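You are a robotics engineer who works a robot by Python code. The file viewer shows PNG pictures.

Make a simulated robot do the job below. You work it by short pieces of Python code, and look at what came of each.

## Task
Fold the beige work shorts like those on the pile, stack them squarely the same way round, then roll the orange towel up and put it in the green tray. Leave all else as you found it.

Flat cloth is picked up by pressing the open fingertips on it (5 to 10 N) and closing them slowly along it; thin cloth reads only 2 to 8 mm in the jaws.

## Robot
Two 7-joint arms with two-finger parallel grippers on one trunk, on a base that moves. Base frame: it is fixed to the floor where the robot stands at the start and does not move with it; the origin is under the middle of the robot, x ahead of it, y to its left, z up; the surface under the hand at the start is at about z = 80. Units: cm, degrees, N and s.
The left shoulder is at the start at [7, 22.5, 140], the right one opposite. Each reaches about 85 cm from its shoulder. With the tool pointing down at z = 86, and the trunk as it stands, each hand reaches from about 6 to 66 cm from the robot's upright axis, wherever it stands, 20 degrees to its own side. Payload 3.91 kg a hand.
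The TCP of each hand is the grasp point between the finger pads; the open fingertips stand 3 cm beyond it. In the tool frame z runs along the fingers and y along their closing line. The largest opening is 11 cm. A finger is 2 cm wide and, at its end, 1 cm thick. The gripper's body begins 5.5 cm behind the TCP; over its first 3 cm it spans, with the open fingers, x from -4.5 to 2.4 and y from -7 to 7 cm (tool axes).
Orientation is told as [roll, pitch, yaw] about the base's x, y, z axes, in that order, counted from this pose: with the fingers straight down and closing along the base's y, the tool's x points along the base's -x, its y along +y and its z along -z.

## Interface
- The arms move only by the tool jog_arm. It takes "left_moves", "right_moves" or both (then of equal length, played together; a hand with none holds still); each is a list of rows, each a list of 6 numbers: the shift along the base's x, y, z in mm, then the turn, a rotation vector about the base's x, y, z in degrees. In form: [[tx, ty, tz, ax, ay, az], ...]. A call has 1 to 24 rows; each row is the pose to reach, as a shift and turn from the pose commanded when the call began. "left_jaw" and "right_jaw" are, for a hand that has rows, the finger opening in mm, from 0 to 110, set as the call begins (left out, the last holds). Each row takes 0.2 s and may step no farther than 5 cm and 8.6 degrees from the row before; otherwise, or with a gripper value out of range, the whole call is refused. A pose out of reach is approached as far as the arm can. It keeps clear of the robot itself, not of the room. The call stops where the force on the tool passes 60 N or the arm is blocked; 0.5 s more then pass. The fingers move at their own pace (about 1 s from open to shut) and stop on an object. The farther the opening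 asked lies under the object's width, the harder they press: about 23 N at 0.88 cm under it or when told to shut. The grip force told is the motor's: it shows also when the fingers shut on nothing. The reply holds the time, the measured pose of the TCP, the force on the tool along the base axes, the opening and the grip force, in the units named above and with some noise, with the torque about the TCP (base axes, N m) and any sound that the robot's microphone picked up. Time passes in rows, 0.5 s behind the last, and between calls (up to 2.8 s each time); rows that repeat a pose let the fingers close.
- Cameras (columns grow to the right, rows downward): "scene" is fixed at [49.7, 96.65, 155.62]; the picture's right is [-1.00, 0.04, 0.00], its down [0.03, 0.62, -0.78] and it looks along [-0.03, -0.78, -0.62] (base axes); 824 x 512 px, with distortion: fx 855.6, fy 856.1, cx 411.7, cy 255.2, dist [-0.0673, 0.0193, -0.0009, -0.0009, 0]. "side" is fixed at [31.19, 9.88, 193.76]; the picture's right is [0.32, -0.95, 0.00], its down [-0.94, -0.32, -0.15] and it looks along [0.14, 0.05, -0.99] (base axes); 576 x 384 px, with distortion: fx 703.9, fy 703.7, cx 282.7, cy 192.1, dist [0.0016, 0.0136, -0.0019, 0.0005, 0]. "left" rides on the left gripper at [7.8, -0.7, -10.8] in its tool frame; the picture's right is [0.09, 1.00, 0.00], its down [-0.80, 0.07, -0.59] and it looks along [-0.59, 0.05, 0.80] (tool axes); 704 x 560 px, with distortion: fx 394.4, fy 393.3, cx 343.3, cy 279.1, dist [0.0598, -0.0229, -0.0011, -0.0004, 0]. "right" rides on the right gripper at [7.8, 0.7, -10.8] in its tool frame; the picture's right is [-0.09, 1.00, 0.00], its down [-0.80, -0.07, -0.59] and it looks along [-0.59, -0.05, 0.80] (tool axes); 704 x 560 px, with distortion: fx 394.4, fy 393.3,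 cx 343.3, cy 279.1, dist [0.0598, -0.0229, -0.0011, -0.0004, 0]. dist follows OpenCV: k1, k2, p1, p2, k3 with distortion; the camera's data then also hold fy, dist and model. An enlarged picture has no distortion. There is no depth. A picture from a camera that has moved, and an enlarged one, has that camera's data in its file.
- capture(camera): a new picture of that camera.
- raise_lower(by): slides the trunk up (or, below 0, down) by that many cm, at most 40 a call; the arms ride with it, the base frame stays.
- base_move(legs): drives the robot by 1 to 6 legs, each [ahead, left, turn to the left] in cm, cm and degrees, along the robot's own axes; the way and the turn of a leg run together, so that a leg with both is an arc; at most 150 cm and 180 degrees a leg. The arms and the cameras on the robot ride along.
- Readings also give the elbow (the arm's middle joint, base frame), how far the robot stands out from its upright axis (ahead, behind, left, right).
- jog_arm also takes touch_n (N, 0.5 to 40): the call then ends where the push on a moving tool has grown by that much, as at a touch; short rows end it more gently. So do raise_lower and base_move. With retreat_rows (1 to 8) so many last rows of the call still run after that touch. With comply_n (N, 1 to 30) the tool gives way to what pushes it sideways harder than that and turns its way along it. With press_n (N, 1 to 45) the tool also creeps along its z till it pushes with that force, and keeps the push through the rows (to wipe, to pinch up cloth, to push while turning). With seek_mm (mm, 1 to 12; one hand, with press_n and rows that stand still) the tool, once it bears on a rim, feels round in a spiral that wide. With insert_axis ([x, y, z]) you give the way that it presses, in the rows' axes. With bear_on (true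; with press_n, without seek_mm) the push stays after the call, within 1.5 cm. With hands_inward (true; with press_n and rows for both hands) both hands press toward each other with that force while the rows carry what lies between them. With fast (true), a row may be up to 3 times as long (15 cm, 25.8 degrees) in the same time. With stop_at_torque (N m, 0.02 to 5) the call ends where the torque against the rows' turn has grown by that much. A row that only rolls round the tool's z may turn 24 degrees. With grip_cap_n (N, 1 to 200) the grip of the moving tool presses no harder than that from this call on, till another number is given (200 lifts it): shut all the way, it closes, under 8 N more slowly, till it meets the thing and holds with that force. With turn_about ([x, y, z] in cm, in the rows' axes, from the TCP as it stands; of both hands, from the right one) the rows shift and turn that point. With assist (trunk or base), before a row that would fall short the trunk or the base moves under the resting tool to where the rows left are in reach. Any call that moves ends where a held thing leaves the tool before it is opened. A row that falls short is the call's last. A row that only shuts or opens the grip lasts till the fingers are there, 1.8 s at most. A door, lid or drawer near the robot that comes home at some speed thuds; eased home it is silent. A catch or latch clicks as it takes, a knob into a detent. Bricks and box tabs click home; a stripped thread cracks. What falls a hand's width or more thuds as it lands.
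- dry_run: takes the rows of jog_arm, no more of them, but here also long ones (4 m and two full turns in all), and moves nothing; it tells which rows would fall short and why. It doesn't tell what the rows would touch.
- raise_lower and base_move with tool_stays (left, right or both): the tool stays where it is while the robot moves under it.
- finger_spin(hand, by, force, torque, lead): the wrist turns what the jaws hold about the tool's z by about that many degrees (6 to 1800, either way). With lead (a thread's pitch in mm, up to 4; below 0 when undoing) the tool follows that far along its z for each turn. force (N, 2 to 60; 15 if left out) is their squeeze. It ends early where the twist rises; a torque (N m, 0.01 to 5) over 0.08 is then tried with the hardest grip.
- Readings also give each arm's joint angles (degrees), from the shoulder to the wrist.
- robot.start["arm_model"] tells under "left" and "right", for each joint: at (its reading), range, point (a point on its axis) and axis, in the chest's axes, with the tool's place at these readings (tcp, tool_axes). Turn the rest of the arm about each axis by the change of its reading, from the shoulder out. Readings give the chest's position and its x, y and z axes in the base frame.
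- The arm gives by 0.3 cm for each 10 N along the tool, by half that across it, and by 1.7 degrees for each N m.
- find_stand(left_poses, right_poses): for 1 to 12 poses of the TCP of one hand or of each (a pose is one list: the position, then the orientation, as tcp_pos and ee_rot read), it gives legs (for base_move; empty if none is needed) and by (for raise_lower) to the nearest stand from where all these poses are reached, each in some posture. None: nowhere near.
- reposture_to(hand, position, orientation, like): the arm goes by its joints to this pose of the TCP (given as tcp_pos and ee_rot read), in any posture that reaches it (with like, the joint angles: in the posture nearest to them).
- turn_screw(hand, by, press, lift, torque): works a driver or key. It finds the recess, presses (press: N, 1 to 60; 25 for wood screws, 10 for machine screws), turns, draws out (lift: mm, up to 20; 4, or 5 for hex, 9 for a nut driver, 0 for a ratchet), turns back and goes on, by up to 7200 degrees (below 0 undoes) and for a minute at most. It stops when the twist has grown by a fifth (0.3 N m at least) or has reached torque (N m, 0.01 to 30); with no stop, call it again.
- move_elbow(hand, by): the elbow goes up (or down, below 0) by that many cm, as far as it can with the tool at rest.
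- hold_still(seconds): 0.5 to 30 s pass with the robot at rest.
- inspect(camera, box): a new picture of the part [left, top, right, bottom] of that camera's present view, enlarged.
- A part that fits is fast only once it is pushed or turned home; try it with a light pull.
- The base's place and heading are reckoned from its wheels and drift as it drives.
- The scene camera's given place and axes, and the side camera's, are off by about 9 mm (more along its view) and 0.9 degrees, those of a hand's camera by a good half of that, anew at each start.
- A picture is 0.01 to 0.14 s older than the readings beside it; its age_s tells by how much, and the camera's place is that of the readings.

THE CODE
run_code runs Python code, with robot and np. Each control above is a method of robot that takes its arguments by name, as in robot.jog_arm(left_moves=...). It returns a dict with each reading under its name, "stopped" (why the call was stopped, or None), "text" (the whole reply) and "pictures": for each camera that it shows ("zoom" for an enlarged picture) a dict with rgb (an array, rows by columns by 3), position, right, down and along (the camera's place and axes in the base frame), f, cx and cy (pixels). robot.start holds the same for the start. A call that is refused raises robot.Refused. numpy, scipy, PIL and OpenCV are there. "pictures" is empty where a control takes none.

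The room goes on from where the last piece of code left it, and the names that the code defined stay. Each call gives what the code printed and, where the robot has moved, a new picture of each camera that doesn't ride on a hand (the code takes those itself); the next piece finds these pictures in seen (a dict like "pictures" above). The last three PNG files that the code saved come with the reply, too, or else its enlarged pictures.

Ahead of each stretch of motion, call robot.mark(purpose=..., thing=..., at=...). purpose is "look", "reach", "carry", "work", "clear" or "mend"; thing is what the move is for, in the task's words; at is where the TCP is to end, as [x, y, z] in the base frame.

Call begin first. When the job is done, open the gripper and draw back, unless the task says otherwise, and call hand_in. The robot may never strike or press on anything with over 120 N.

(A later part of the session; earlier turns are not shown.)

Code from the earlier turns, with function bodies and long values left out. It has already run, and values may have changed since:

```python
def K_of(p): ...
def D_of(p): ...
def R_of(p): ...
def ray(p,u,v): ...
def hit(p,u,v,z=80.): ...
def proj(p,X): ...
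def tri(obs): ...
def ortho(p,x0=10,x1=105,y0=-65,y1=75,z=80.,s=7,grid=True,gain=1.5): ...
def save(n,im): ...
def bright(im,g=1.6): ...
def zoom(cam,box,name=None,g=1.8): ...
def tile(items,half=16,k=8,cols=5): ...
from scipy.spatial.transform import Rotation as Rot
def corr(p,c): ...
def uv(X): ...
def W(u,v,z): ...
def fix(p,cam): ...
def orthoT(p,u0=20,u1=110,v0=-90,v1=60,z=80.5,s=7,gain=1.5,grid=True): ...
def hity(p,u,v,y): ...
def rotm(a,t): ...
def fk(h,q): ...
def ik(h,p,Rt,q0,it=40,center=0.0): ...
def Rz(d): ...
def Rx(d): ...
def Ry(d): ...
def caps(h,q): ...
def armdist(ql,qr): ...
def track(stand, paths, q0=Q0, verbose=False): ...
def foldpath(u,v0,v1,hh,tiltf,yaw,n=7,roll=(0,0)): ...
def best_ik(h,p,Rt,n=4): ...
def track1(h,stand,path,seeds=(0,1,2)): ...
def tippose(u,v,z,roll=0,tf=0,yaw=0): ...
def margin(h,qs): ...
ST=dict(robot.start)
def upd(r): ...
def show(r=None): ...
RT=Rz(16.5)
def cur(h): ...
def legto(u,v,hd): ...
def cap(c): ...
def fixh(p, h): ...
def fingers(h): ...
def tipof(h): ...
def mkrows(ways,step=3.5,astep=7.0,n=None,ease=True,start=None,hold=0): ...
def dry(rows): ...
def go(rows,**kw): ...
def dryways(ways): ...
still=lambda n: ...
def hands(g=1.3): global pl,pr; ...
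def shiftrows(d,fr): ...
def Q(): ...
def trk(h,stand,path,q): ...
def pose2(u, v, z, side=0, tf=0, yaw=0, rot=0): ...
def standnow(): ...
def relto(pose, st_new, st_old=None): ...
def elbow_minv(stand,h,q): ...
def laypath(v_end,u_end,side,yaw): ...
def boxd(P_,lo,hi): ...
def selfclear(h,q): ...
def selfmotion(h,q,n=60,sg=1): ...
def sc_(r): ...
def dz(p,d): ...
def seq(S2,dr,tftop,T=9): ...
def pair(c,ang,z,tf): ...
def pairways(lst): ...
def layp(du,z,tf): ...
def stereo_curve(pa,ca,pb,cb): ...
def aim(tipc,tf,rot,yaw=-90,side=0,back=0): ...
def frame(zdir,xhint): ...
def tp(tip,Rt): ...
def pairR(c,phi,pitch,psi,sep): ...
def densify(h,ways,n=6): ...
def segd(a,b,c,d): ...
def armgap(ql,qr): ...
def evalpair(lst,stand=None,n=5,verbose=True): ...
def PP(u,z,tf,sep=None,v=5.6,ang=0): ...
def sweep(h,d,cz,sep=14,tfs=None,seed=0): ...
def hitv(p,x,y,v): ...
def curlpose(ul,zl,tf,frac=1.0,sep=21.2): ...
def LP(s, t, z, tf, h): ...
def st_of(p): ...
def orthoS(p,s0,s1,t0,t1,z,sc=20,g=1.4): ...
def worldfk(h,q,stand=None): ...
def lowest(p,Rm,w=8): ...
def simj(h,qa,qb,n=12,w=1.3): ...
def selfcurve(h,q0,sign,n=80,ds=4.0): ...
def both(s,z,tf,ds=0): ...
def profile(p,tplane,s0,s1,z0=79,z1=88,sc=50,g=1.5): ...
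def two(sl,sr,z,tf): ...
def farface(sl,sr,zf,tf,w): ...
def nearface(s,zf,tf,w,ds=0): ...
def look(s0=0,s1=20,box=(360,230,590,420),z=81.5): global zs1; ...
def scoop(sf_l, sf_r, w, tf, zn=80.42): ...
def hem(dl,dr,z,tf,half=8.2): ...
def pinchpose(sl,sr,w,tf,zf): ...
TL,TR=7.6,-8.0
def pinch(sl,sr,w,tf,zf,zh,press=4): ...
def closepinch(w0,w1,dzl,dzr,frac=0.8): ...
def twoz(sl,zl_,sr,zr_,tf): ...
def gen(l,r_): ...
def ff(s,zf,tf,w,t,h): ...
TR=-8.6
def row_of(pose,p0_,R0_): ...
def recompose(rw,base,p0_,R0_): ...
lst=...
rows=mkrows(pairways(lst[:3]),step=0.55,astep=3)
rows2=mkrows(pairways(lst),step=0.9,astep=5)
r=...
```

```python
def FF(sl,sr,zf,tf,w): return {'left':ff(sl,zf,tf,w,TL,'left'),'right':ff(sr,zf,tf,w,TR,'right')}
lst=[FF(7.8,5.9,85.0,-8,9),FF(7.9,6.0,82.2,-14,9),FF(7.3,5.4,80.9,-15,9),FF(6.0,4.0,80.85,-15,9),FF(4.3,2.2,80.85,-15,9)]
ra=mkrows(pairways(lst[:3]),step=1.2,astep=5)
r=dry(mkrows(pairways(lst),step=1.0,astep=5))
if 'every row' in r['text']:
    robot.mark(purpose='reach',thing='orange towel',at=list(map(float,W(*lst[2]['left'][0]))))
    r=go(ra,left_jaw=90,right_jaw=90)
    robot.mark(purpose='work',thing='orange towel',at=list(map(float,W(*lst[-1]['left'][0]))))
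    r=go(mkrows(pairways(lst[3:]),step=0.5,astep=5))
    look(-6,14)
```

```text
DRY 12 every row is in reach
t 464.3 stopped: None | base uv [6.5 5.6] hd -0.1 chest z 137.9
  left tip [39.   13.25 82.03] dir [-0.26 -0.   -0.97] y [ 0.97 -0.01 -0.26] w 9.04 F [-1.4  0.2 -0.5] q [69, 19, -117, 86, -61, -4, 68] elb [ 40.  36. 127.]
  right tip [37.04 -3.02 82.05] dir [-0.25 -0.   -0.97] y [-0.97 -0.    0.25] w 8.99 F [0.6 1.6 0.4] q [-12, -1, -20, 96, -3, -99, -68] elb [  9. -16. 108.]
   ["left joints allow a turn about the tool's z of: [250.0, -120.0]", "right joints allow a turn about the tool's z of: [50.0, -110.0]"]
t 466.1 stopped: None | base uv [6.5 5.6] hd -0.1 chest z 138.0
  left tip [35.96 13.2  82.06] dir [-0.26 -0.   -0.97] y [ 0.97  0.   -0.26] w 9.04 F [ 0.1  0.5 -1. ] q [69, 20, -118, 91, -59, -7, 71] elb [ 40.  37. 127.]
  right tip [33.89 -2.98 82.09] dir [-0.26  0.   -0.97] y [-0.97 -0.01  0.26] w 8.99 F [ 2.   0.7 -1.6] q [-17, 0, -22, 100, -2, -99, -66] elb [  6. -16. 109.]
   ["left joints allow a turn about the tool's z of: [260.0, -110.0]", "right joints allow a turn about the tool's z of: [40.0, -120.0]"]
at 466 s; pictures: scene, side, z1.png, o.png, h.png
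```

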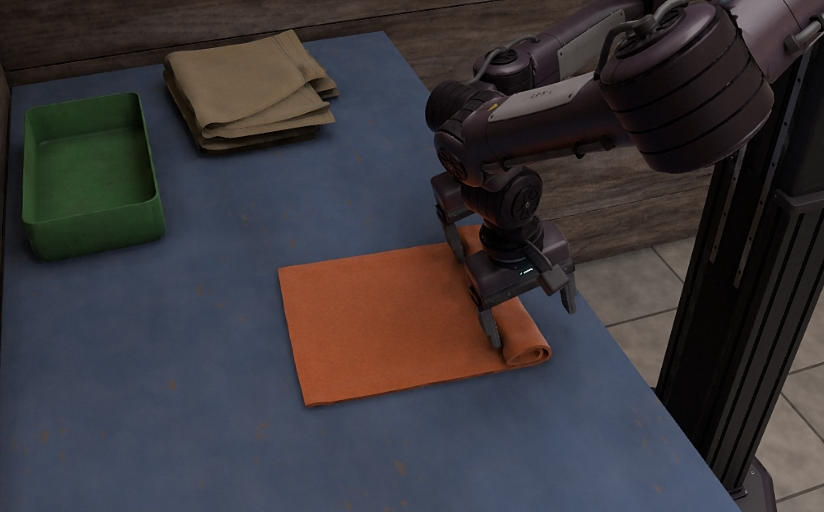

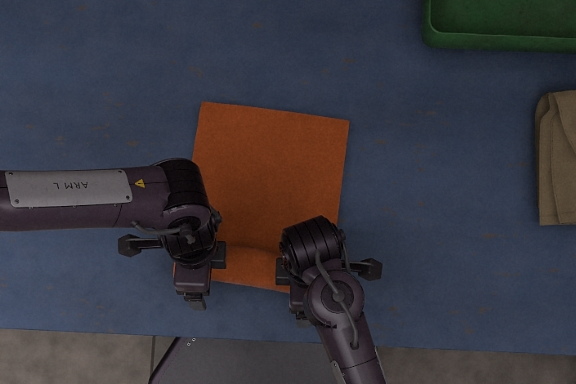

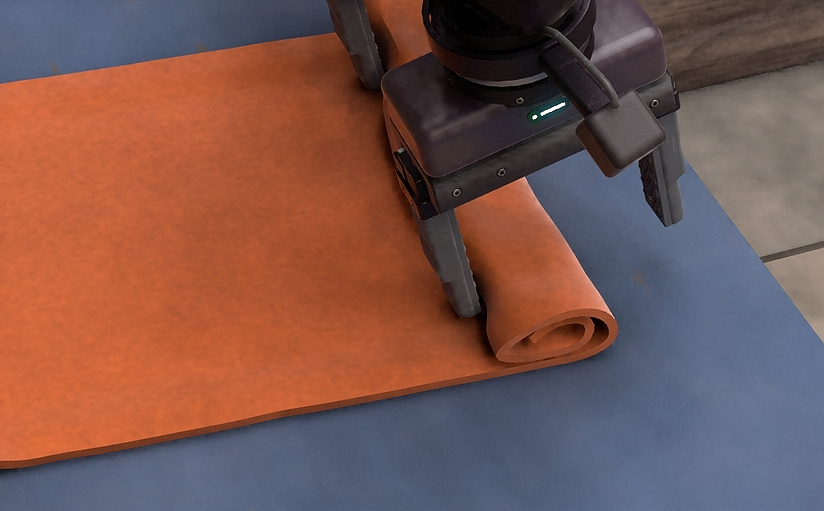

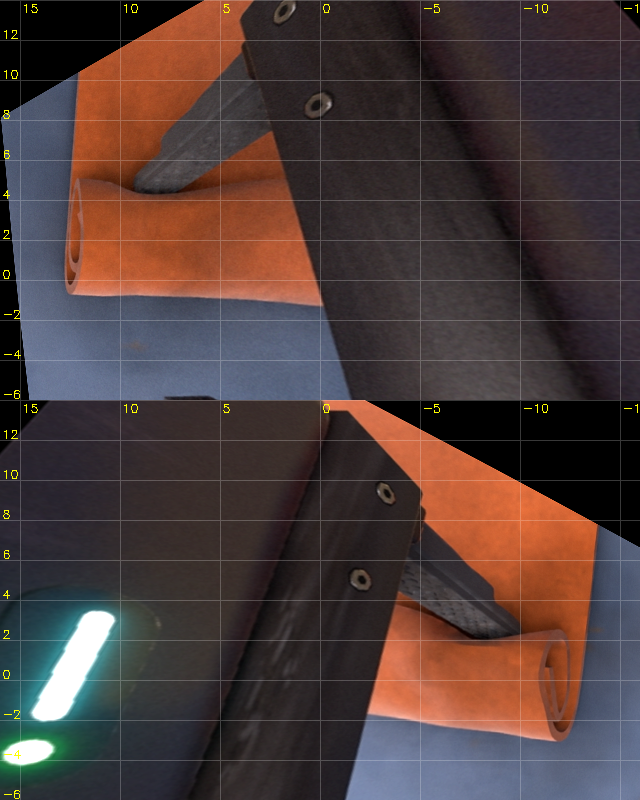

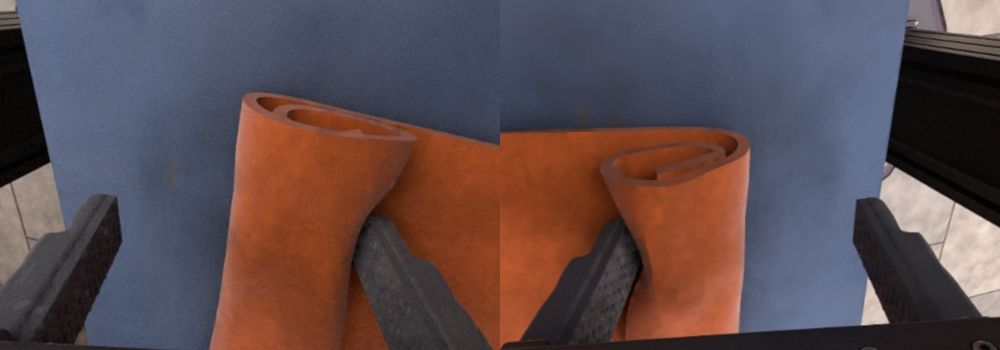

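```python
lst=[FF(5.0,2.9,82.0,-13,9),FF(5.2,3.1,84.4,-6,9)]
robot.mark(purpose='reach',thing='orange towel',at=list(map(float,W(*pinchpose(1.8,0.1,4,12,81.6)['left'][0]))))
r=go(mkrows(pairways(lst),step=1.2,astep=5))
lst=[pinchpose(2.6,0.8,4,3,85.0),pinchpose(1.9,0.2,4,10,83.6),pinchpose(1.8,0.1,4,12,81.7)]
rows=mkrows(pairways(lst),step=0.9,astep=4.5)
r=dry(rows); assert 'every row' in r['text']
r=go(rows,left_jaw=40,right_jaw=40,grip_cap_n=200)
r=go({'left_moves':still(5),'right_moves':still(5)},press_n=6)
look(-6,14)
```

```text
t 467.6 stopped: None | base uv [6.5 5.6] hd -0.1 chest z 138.0
  left tip [36.71 13.18 84.82] dir [-0.11  0.   -0.99] y [ 0.99  0.   -0.11] w 9.04 F [-0.6  0.1 -1.2] q [72, 23, -118, 102, -60, -17, 77] elb [ 40.  38. 128.]
  right tip [34.62 -3.07 84.83] dir [-0.11 -0.01 -0.99] y [-0.99  0.    0.11] w 8.99 F [-0.2  0.8 -2.3] q [-19, 7, -27, 110, -2, -95, -61] elb [  5. -20. 109.]
   ["left joints allow a turn about the tool's z of: [260.0, -100.0]", "right joints allow a turn about the tool's z of: [50.0, -150.0]"]
DRY 8 every row is in reach
t 469.5 stopped: None | base uv [6.5 5.6] hd -0.1 chest z 137.96
  left tip [35.82 13.19 81.32] dir [ 0.21  0.   -0.98] y [0.98 0.   0.21] w 4.0 F [ 0.1 -0.6  1.5] q [67, 21, -127, 106, -48, -44, 79] elb [ 39.  37. 126.]
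  right tip [34.12 -3.01 81.31] dir [ 0.21  0.   -0.98] y [-0.98  0.   -0.21] w 4.05 F [1.  0.1 0.7] q [-15, 29, -50, 111, 12, -71, -46] elb [  7. -30. 112.]
   ["left joints allow a turn about the tool's z of: [270.0, -290.0]", "right joints allow a turn about the tool's z of: [120.0, -270.0]"]
t 470.8 stopped: None | base uv [6.5 5.6] hd -0.1 chest z 137.96
  left tip [35.9  13.21 81.  ] dir [ 0.21  0.   -0.98] y [0.98 0.   0.21] w 4.0 F [-1.1 -1.9  4.8] q [67, 21, -127, 105, -47, -44, 79] elb [ 39.  37. 126.]
  right tip [34.2  -3.01 80.81] dir [ 0.21  0.   -0.98] y [-0.98  0.   -0.21] w 4.03 F [-1.  -1.5  4.3] q [-15, 28, -49, 110, 12, -71, -46] elb [  7. -30. 112.]
   ["left joints allow a turn about the tool's z of: [270.0, -280.0]", "right joints allow a turn about the tool's z of: [120.0, -260.0]"]
at 471 s; pictures: scene, side, z1.png, o.png, h.png
```

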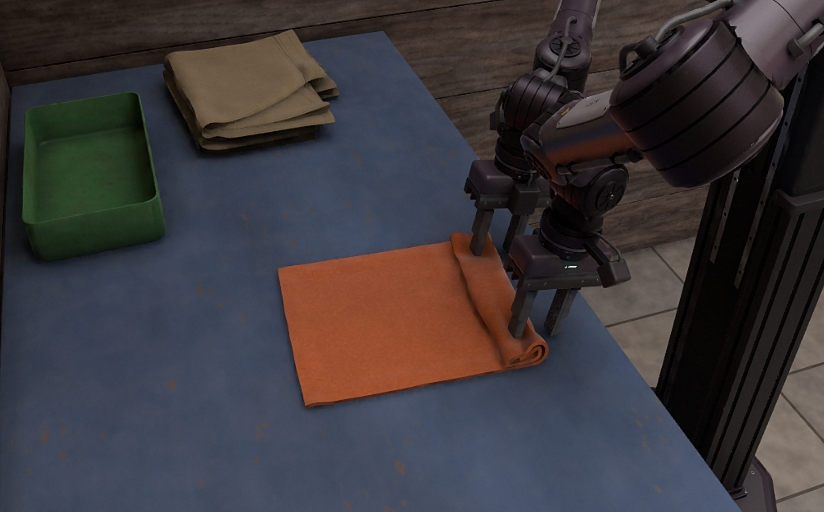

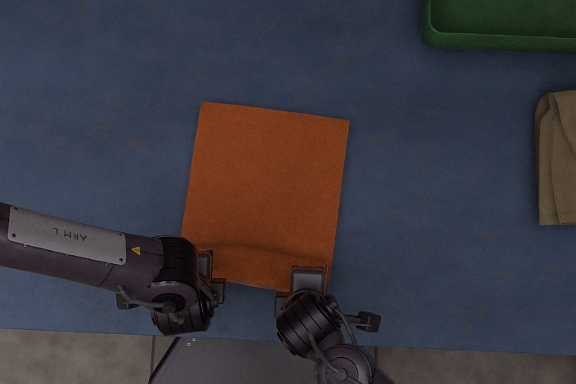

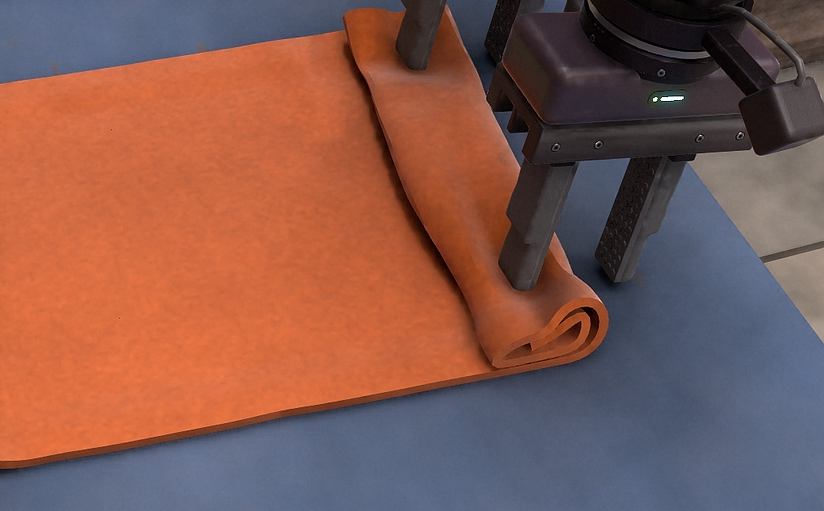

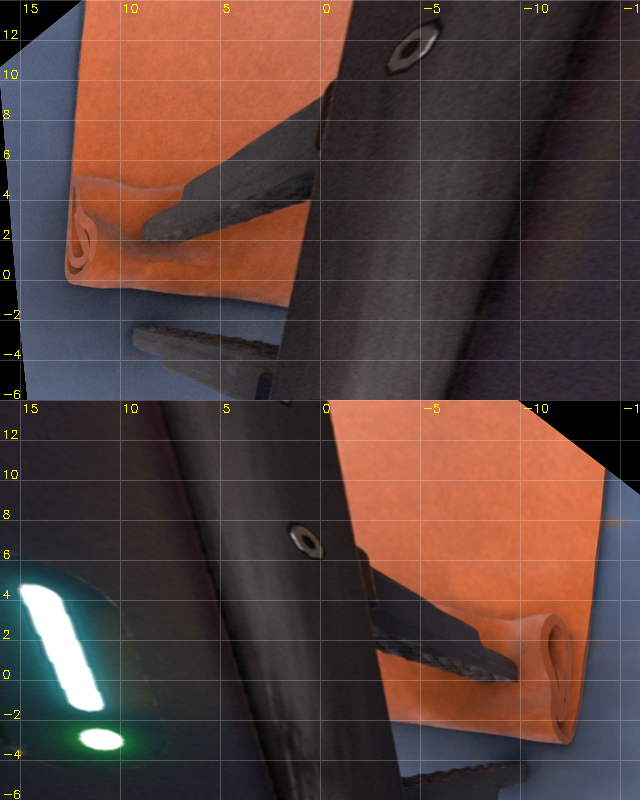

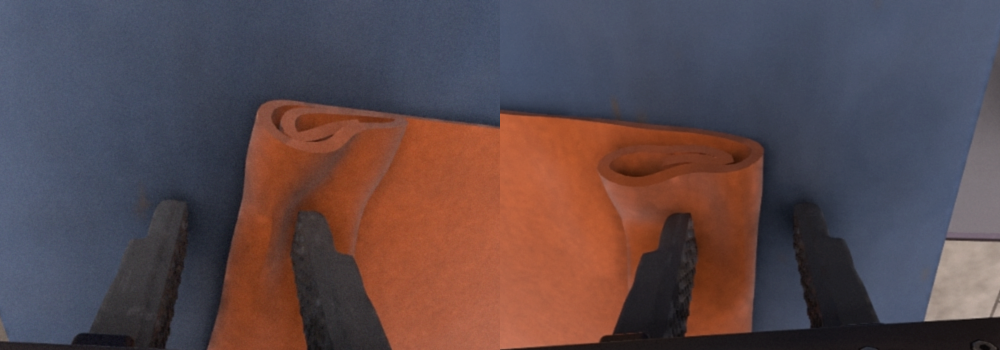

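```python
def fartip(h):
    p,Rt=cur(h);tip=p+3*Rt[:,2];y=Rt[:,1]*(1 if Rt[0,1]>0 else -1)
    w=ST[h]['w'] if 'w' in ST.get(h,{}) else None
    return tip,y
print({k:(list(v.keys()) if isinstance(v,dict) else type(v)) for k,v in ST.items()} if isinstance(ST,dict) else ST)
def scoop(w0,w1,tf0,tfmax,back=0.25,dz=0.0,zt=80.12):
    ways={}
    n=int((w0-w1)/1.4/0.2)+3
    for h in('left','right'):
        tip=st_of(tipof(h));a=np.radians(tf0)
        sf=tip[0]+w0/2*np.cos(a);zf=tip[2]+w0/2*np.sin(a);lst=[];tfp=tf0
        for i in range(1,n+1):
            w=max(w1,w0-1.4*0.2*max(0,i-1));fr=(w0-w)/(w0-w1)
            tf=float(np.clip(np.degrees(np.arcsin(np.clip((zf-zt)/(w+1.2),0,0.9))),tf0,tfmax));tf=min(tf,tfp+2.0);tfp=tf
            lst.append(ff(sf-back*fr,zf+dz*fr,tf,w,tip[1],h))
        ways[h]=lst;print(h,'far',round(sf,2),round(zf,2),'tf end',round(tf,1))
    rows={}
    for h,lst in ways.items():
        p0,R0_=cur(h)
        rows[h+'_moves']=[list(map(float,np.r_[RT@(p-p0)*10,RT@np.degrees(Rot.from_matrix(R_@R0_.T).as_rotvec())])) for p,R_ in lst]
    return rows
rows=scoop(4.0,1.1,12,24)
r=dry(rows)
print(np.round(np.array(rows['left_moves']),1))
```

```text
{'stopped': <class 'NoneType'>, 'text': <class 'str'>, 't': <class 'float'>, 'left_tcp_pos': <class 'list'>, 'left_ee_rot': <class 'list'>, 'left_ft_force': <class 'list'>, 'left_ft_torque': <class 'list'>, 'left_gripper_width': <class 'float'>, 'left_grasp_force': <class 'float'>, 'left_joint angles': <class 'list'>, 'left_elbow': <class 'list'>, 'right_tcp_pos': <class 'list'>, 'right_ee_rot': <class 'list'>, 'right_ft_force': <class 'list'>, 'right_ft_torque': <class 'list'>, 'right_gripper_width': <class 'float'>, 'right_grasp_force': <class 'float'>, 'right_joint angles': <class 'list'>, 'right_elbow':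 <class 'list'>, 'trunk travel left (down, up)': <class 'list'>, 'robot x, y, heading': <class 'list'>, 'stands out': <class 'list'>, 'chest position': <class 'list'>, 'chest axes': <class 'list'>, 'pictures': ['scene', 'right', 'left', 'side'], 'arm_model': ['left', 'right'], "left joints allow a turn about the tool's z of": <class 'list'>, "right joints allow a turn about the tool's z of": <class 'list'>, 'left_mean force': <class 'list'>, 'left hand out of reach, approached as far as the arm can': <class 'str'>, 'right_mean force': <class 'list'>, 'right hand out of reach, approached as far as the arm can': <class 'str'>}
left far 1.86 81.41 tf end 24.0
right far 0.16 81.22 tf end 24.0
DRY 13 every row is in reach
[[ -0.7  -0.1  -0.9   0.4  -1.7  -0.2]
 [ -0.1   0.   -1.1   0.7  -2.9  -0.2]
 [  0.5   0.2  -1.1   1.   -3.8  -0.2]
 [  1.2   0.4  -1.2   1.3  -4.8  -0.2]
 [  1.7   0.6  -1.3   1.7  -6.   -0.2]
 [  2.2   0.7  -1.4   2.1  -7.3  -0.2]
 [  2.6   0.8  -1.5   2.6  -8.9  -0.2]
 [  2.8   0.9  -1.7   3.1 -10.8  -0.2]
 [  3.6   1.1  -1.3   3.2 -11.2  -0.2]
 [  4.6   1.4  -0.8   3.2 -11.2  -0.2]
 [  5.6   1.7  -0.2   3.2 -11.2  -0.2]
 [  5.9   1.8   0.    3.2 -11.2  -0.2]
 [  5.9   1.8   0.    3.2 -11.2  -0.2]]
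at 471 s; pictures: scene, side
```

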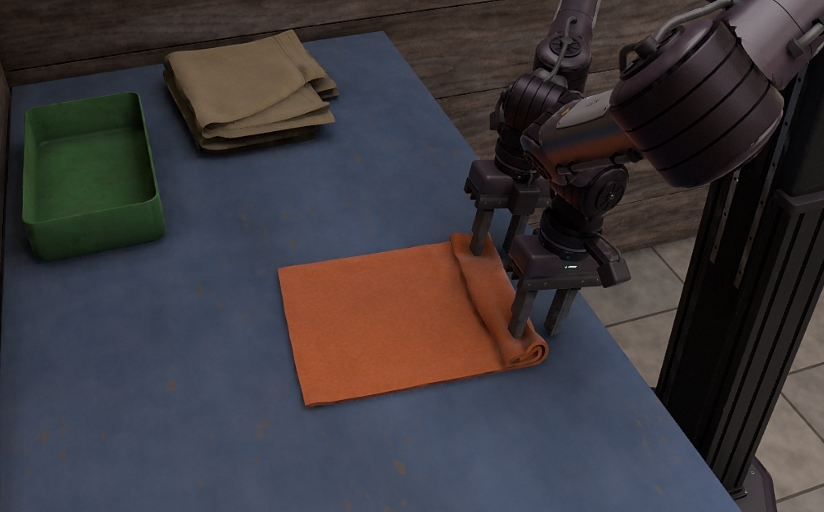

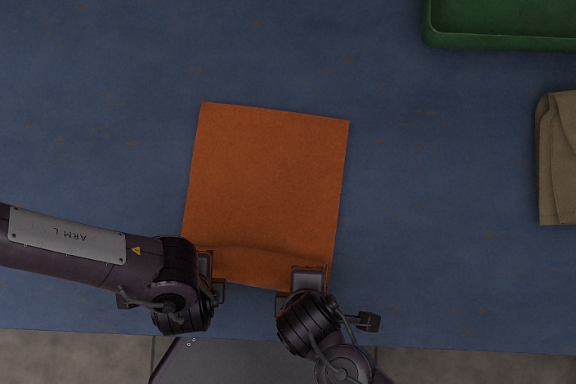

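```python
robot.mark(purpose='work',thing='orange towel',at=list(map(float,W(*cur('left')[0]))))
r=go(rows,left_jaw=0,right_jaw=0,grip_cap_n=7.5)
look(-6,14)
```

```text
t 473.9 stopped: None | base uv [6.5 5.6] hd -0.1 chest z 138.02
  left tip [37.07 13.19 81.15] dir [ 0.41  0.   -0.91] y [ 0.91 -0.    0.41] w 1.27 F [-1.3 -0.2  2.3] q [64, 21, -130, 106, -40, -60, 74] elb [ 38.  37. 124.]
  right tip [35.45 -2.92 80.99] dir [ 0.41  0.   -0.91] y [-0.91 -0.   -0.41] w 1.22 F [-1.4  0.2  2.9] q [-3, 36, -72, 108, 36, -62, -48] elb [ 12. -33. 112.]
   ["left joints allow a turn about the tool's z of: [270.0, -280.0]", "right joints allow a turn about the tool's z of: [160.0, -270.0]"]
at 474 s; pictures: scene, side, z1.png, o.png, h.png
```

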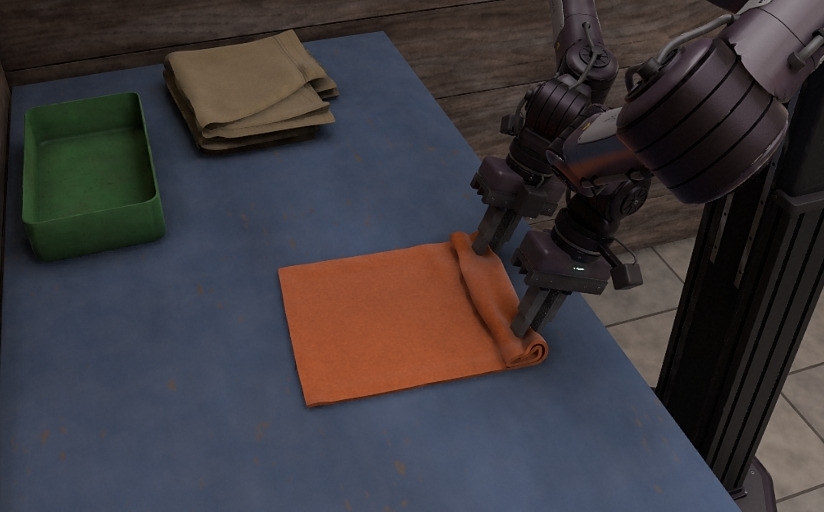

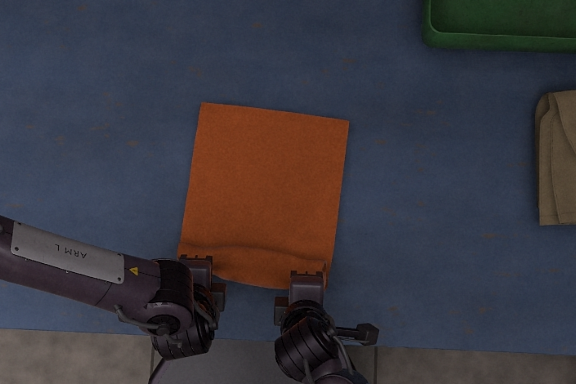

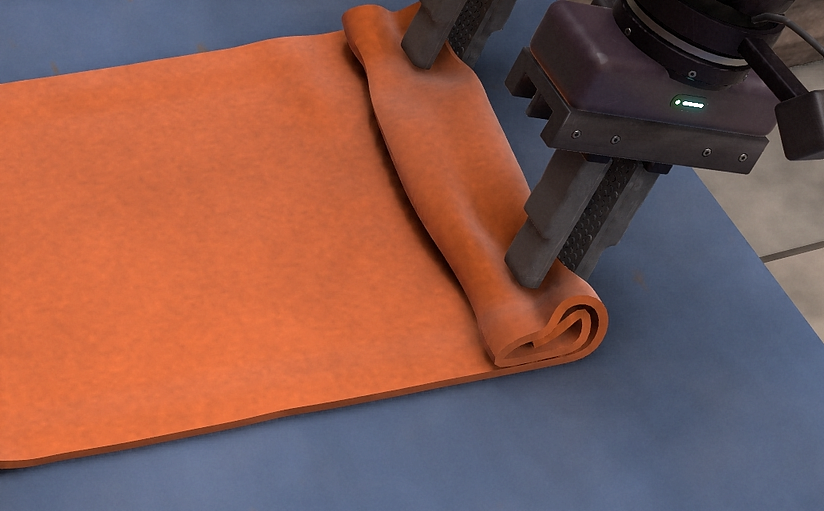

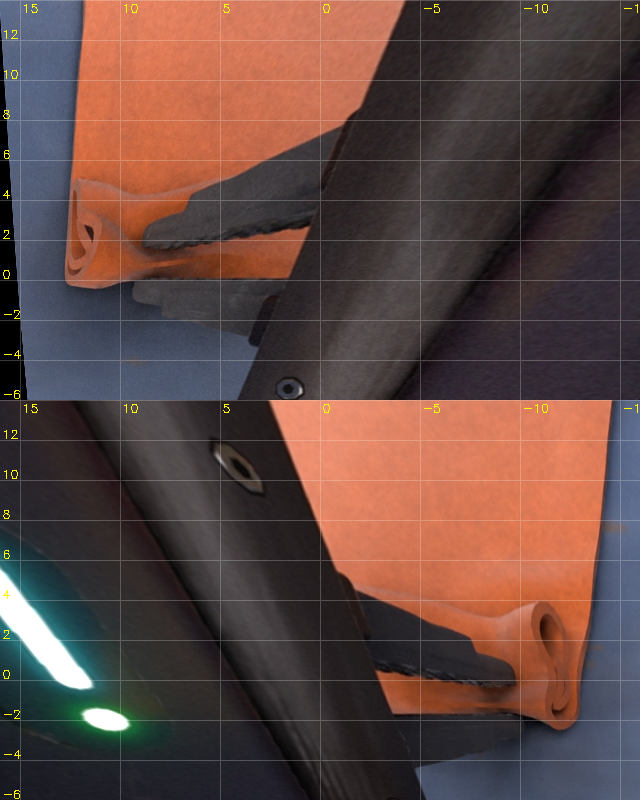

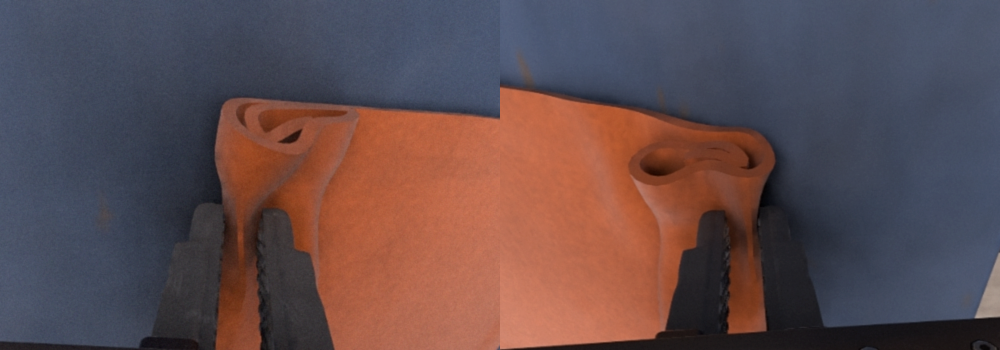

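```python
lst=[gen((0.6,81.6,22),(-1.0,81.5,22)),gen((-1.2,82.2,14),(-2.8,82.1,14)),gen((-2.6,82.9,2),(-4.2,82.8,2)),gen((-2.3,83.6,-12),(-3.9,83.5,-12)),gen((-0.9,84.0,-25),(-2.5,83.9,-25))]
rows=mkrows(pairways(lst),step=0.7,astep=4.5)
r=dry(rows)
if 'every row' in r['text']:
    robot.mark(purpose='work',thing='orange towel',at=list(map(float,W(*lst[-1]['left'][0]))))
    r=go(rows,grip_cap_n=15)
    look(-8,12)
```

```text
DRY 14 every row is in reach
t 477.2 stopped: None | base uv [6.5 5.6] hd -0.1 chest z 137.99
  left tip [35.15 13.23 83.97] dir [-0.43 -0.01 -0.9 ] y [ 0.9  -0.   -0.43] w 0.87 F [-1.4  0.3 -1.5] q [66, 20, -111, 85, -69, 3, 66] elb [ 39.  37. 126.]
  right tip [33.49 -3.01 83.79] dir [-0.42 -0.   -0.91] y [-0.91 -0.01  0.42] w 0.62 F [ 0.3  2.8 -0.2] q [-13, -4, -18, 96, -2, -109, -70] elb [  8. -14. 108.]
   ["left joints allow a turn about the tool's z of: [260.0, -110.0]", "right joints allow a turn about the tool's z of: [30.0, -40.0]"]
at 477 s; pictures: scene, side, z1.png, o.png, h.png
```

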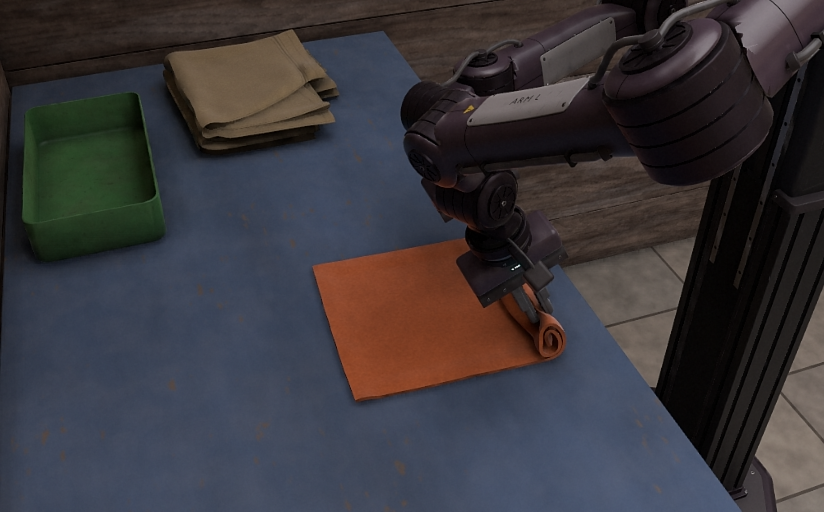

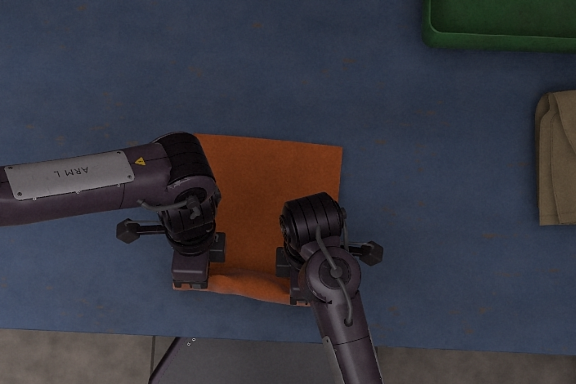

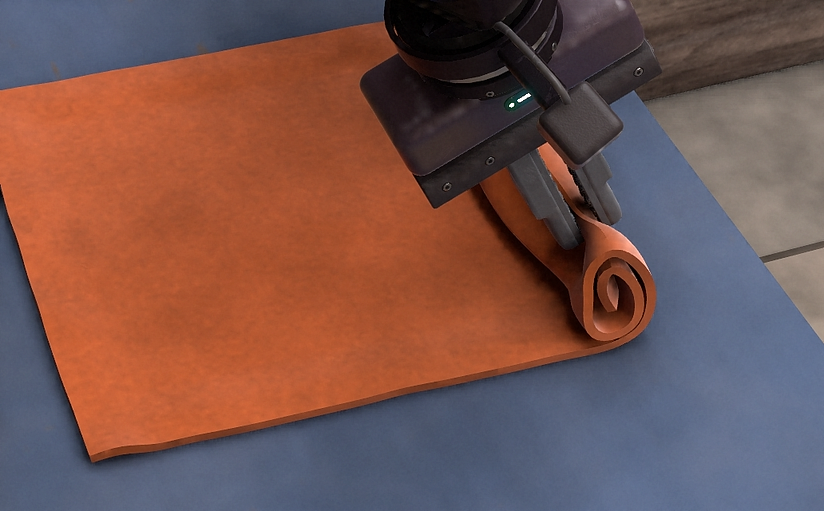

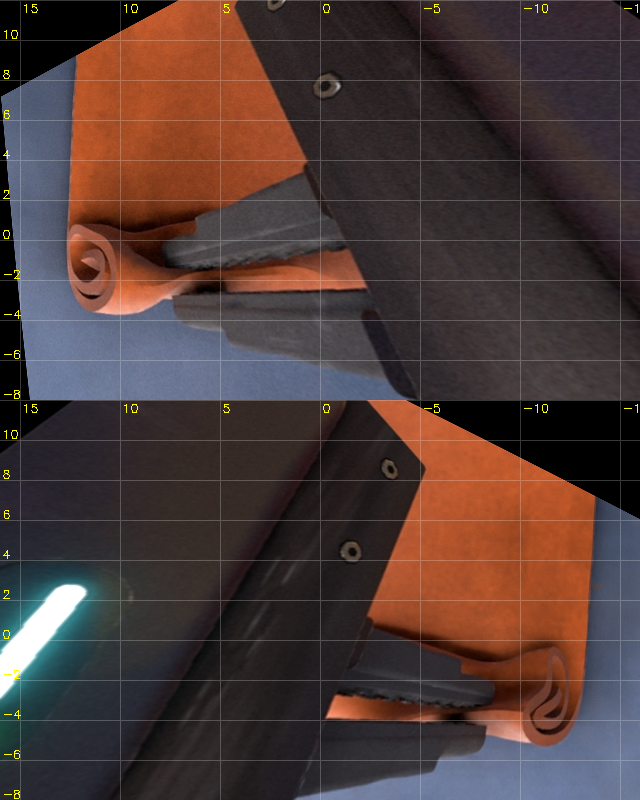

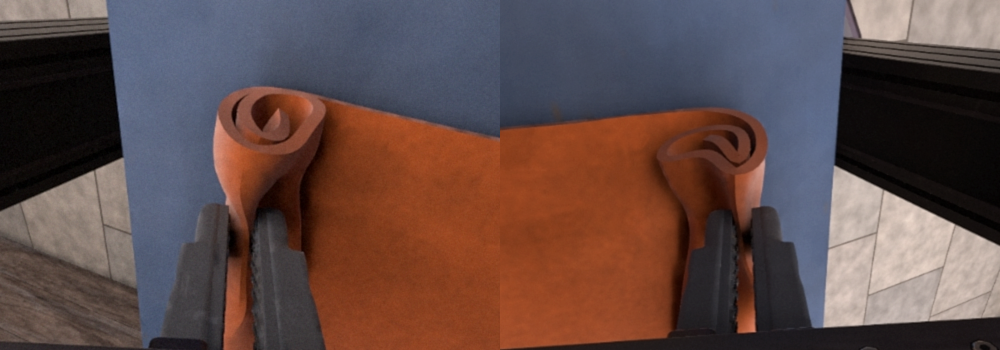

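```python
TL,TR=7.3,-8.9
lst=[gen((0.5,84.2,-30),(-0.9,84.3,-30)),gen((2.0,83.9,-33),(0.7,84.0,-33)),gen((3.2,83.2,-33),(2.0,83.3,-33))]
rows=mkrows(pairways(lst),step=0.55,astep=3)
r=dry(rows)
if 'every row' in r['text']:
    robot.mark(purpose='work',thing='orange towel',at=list(map(float,W(*lst[-1]['left'][0]))))
    r=go(rows)
    look(-8,12)
```

```text
DRY 11 every row is in reach
t 480.2 stopped: None | base uv [6.5 5.6] hd -0.1 chest z 137.94
  left tip [39.25 12.9  83.14] dir [-0.54  0.   -0.84] y [ 0.84 -0.   -0.54] w 0.87 F [-1.5 -0.5 -1.5] q [68, 9, -118, 64, -71, 21, 56] elb [ 41.  31. 126.]
  right tip [38.03 -3.29 83.2 ] dir [-0.55 -0.   -0.84] y [-0.84  0.    0.55] w 0.62 F [-2.2  1.6 -0.6] q [1, -8, -14, 80, 3, -115, -76] elb [ 16. -12. 108.]
   ["left joints allow a turn about the tool's z of: [250.0, -120.0]", "right joints allow a turn about the tool's z of: [40.0, 0.0]"]
at 480 s; pictures: scene, side, z1.png, o.png, h.png
```

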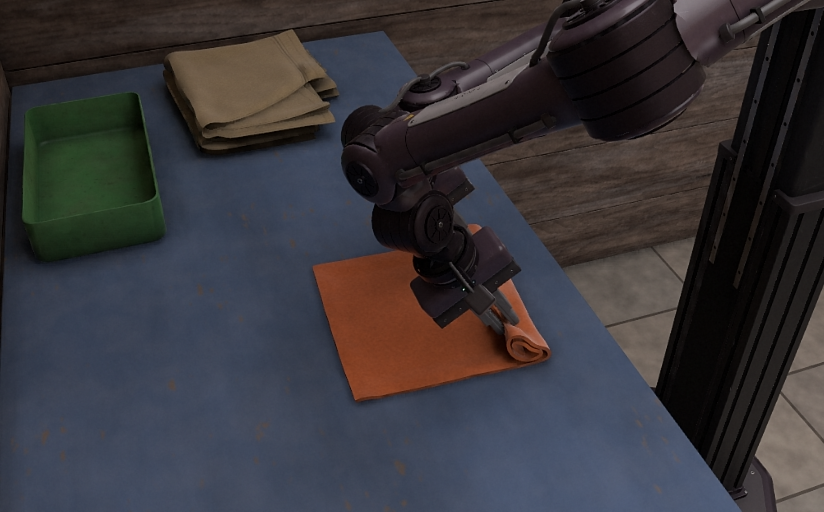

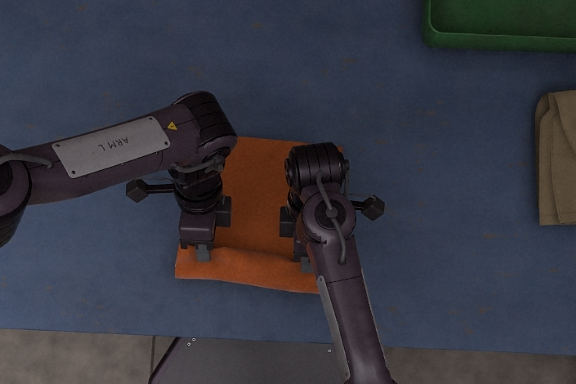

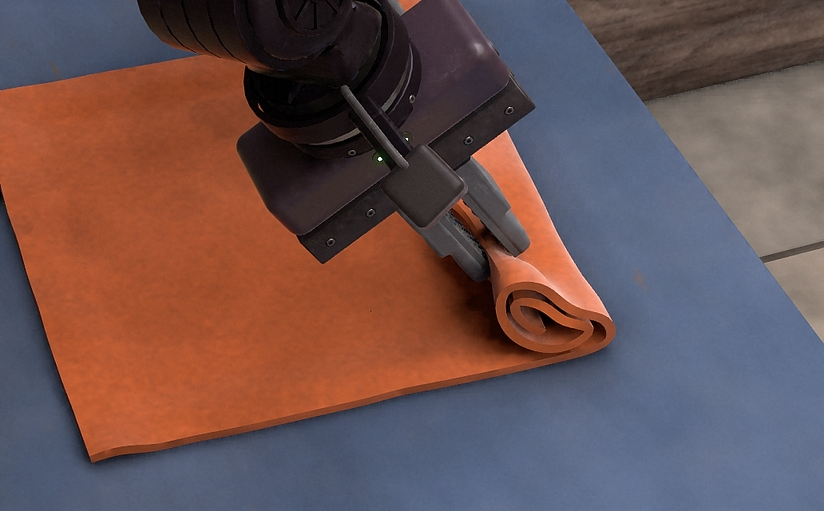

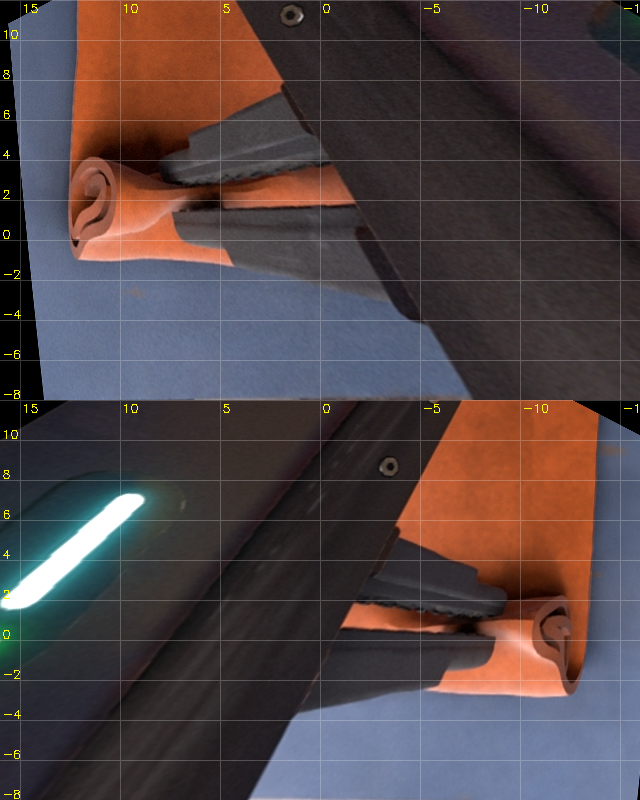

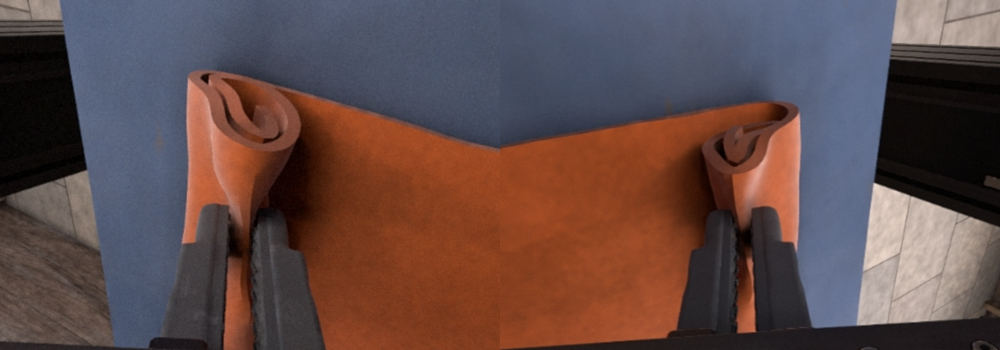

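```python
def release_to(sl,sr,hl,hr,z0=82.5,w=40,zh=87.0):
    lst=[gen((sl+0.4,z0+0.2,-32),(sr+0.4,z0+0.2,-31)),gen((sl+0.9,z0+0.9,-30),(sr+0.9,z0+0.9,-29)),gen((sl+0.9,z0+2.8,-24),(sr+0.9,z0+2.8,-24)),
         gen(((sl+hl)/2+0.9,zh,-11),((sr+hr)/2+0.9,zh,-11)),gen((hl,zh,3),(hr,zh,3))]
    a=mkrows(pairways(lst),step=0.9,astep=5)
    a={k:[list(map(float,x)) for x in [np.array(v[0])*0.3,np.array(v[0])*0.65]+v] for k,v in a.items()}
    r=dry(a);assert 'every row' in r['text']
    robot.mark(purpose='clear',thing='orange towel',at=list(map(float,W(*lst[-1]['left'][0]))))
    return go(a,left_jaw=w,right_jaw=w,grip_cap_n=200)
lst=[gen((3.7,82.55,-33),(2.4,82.55,-33))]
robot.mark(purpose='work',thing='orange towel',at=list(map(float,W(*lst[-1]['left'][0]))))
r=go(mkrows(pairways(lst),step=0.5,astep=3))
r=release_to(3.7,2.4,0.2,-1.3)
look(-6,14)
```

```text
t 481.0 stopped: None | base uv [6.5 5.6] hd -0.1 chest z 137.94
  left tip [39.65 12.87 82.56] dir [-0.55 -0.   -0.84] y [ 0.84  0.   -0.55] w 0.87 F [-2.   0.3 -0.6] q [68, 8, -118, 61, -71, 22, 55] elb [ 41.  30. 126.]
  right tip [38.42 -3.34 82.6 ] dir [-0.55  0.   -0.84] y [-0.84 -0.    0.55] w 0.62 F [ 1.   1.5 -1.4] q [2, -8, -13, 78, 3, -114, -77] elb [ 16. -12. 108.]
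   ["left joints allow a turn about the tool's z of: [250.0, -120.0]", "right joints allow a turn about the tool's z of: [40.0, 0.0]"]
DRY 15 every row is in reach
t 484.5 stopped: None | base uv [6.5 5.6] hd -0.1 chest z 137.87
  left tip [36.21 12.9  87.04] dir [ 0.05  0.   -1.  ] y [1.   0.   0.05] w 3.98 F [-0.3 -1.  -1.5] q [73, 24, -119, 111, -61, -30, 84] elb [ 40.  39. 129.]
  right tip [34.7  -3.28 86.99] dir [ 0.05  0.   -1.  ] y [-1.    0.   -0.05] w 4.03 F [ 1.3  0.  -0.3] q [-21, 17, -34, 118, 5, -89, -57] elb [  4. -25. 110.]
   ["left joints allow a turn about the tool's z of: [270.0, -100.0]", "right joints allow a turn about the tool's z of: [280.0, -170.0]"]
at 484 s; pictures: scene, side, z1.png, o.png, h.png
```

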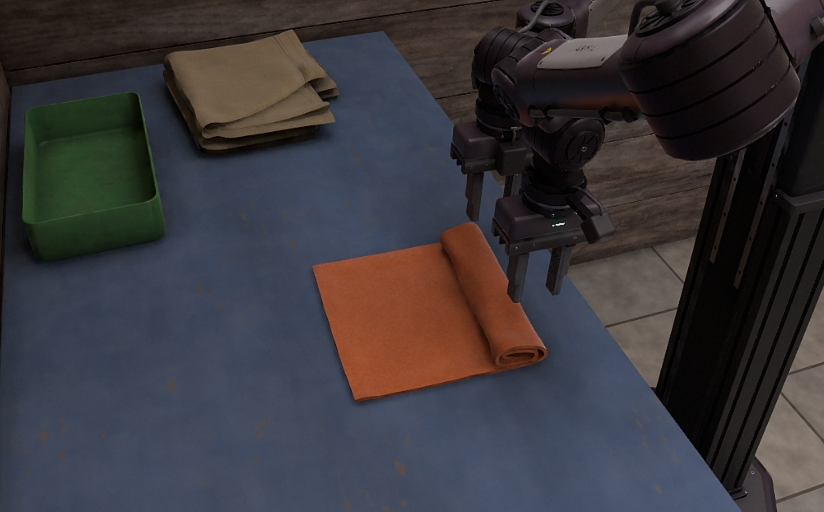

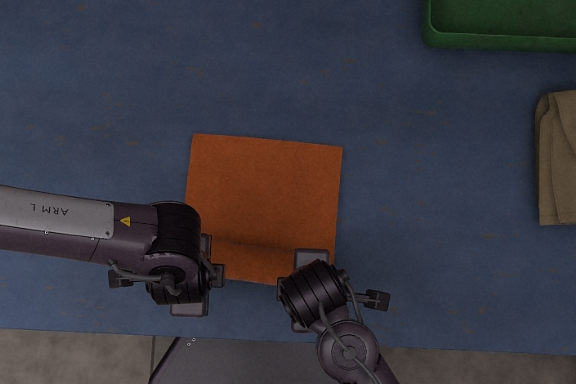

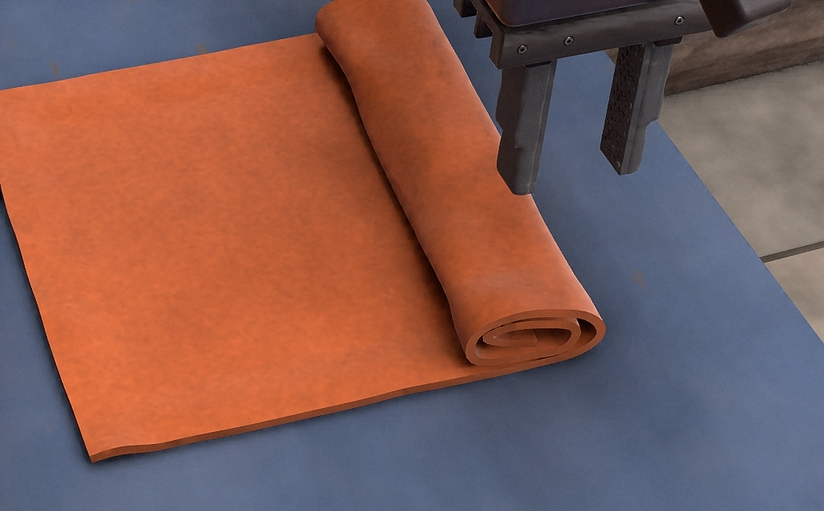

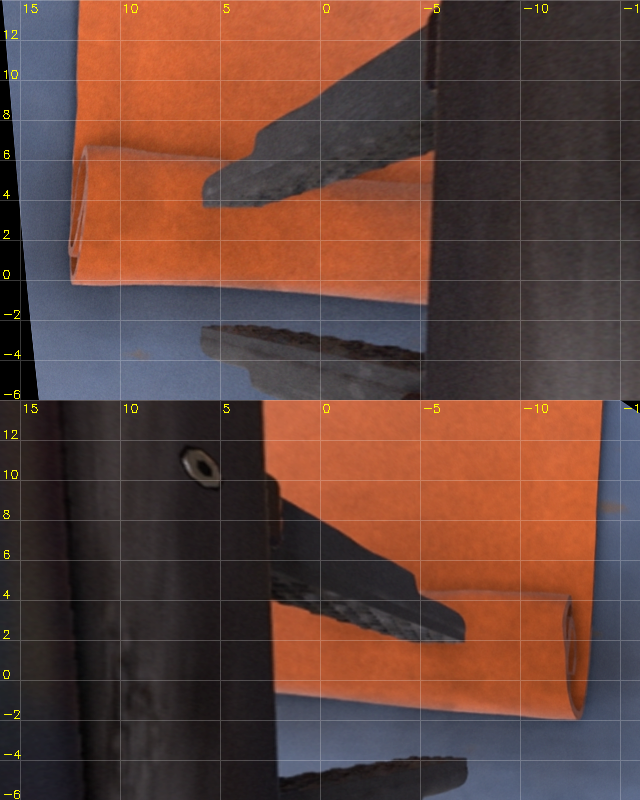

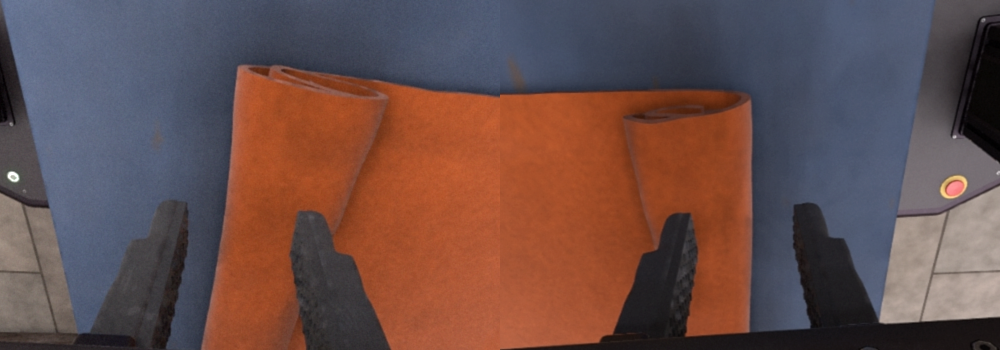

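```python
TL,TR=7.3,-8.7
lst=[FF(7.4,5.4,85.3,-8,9),FF(7.6,5.6,82.4,-14,9),FF(6.8,4.8,80.9,-15,9),FF(5.4,3.6,80.85,-15,9),FF(3.9,2.3,80.85,-15,9)]
ra=mkrows(pairways(lst[:3]),step=1.2,astep=5)
r=dry(mkrows(pairways(lst),step=1.0,astep=5))
if 'every row' in r['text']:
    robot.mark(purpose='reach',thing='orange towel',at=list(map(float,W(*lst[2]['left'][0]))))
    r=go(ra,left_jaw=90,right_jaw=90)
    robot.mark(purpose='work',thing='orange towel',at=list(map(float,W(*lst[-1]['left'][0]))))
    r=go(mkrows(pairways(lst[3:]),step=0.5,astep=5))
    look(-6,14)
```

```text
DRY 13 every row is in reach
t 486.6 stopped: None | base uv [6.5 5.6] hd -0.1 chest z 137.87
  left tip [38.41 12.94 82.01] dir [-0.26  0.   -0.97] y [ 0.97  0.   -0.26] w 8.97 F [-1.1 -0.2 -0.7] q [68, 19, -116, 86, -62, -5, 68] elb [ 40.  36. 126.]
  right tip [36.44 -3.07 82.09] dir [-0.25 -0.   -0.97] y [-0.97 -0.    0.25] w 8.97 F [0.1 0.8 1.4] q [-12, 0, -22, 97, 1, -99, -70] elb [  8. -16. 108.]
   ["left joints allow a turn about the tool's z of: [260.0, -120.0]", "right joints allow a turn about the tool's z of: [50.0, -110.0]"]
t 488.5 stopped: None | base uv [6.5 5.6] hd -0.1 chest z 137.97
  left tip [35.61 12.86 82.08] dir [-0.26 -0.   -0.97] y [ 0.97  0.   -0.26] w 8.97 F [ 0.6 -0.6 -0.4] q [68, 20, -117, 91, -60, -7, 71] elb [ 40.  37. 126.]
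  right tip [33.98 -3.08 82.01] dir [-0.26 -0.   -0.97] y [-0.97 -0.    0.26] w 8.97 F [ 2.1 -1.   0.2] q [-16, 1, -22, 100, 1, -99, -69] elb [  6. -17. 109.]
   ["left joints allow a turn about the tool's z of: [260.0, -110.0]", "right joints allow a turn about the tool's z of: [40.0, -120.0]"]
at 489 s; pictures: scene, side, z1.png, o.png, h.png
```

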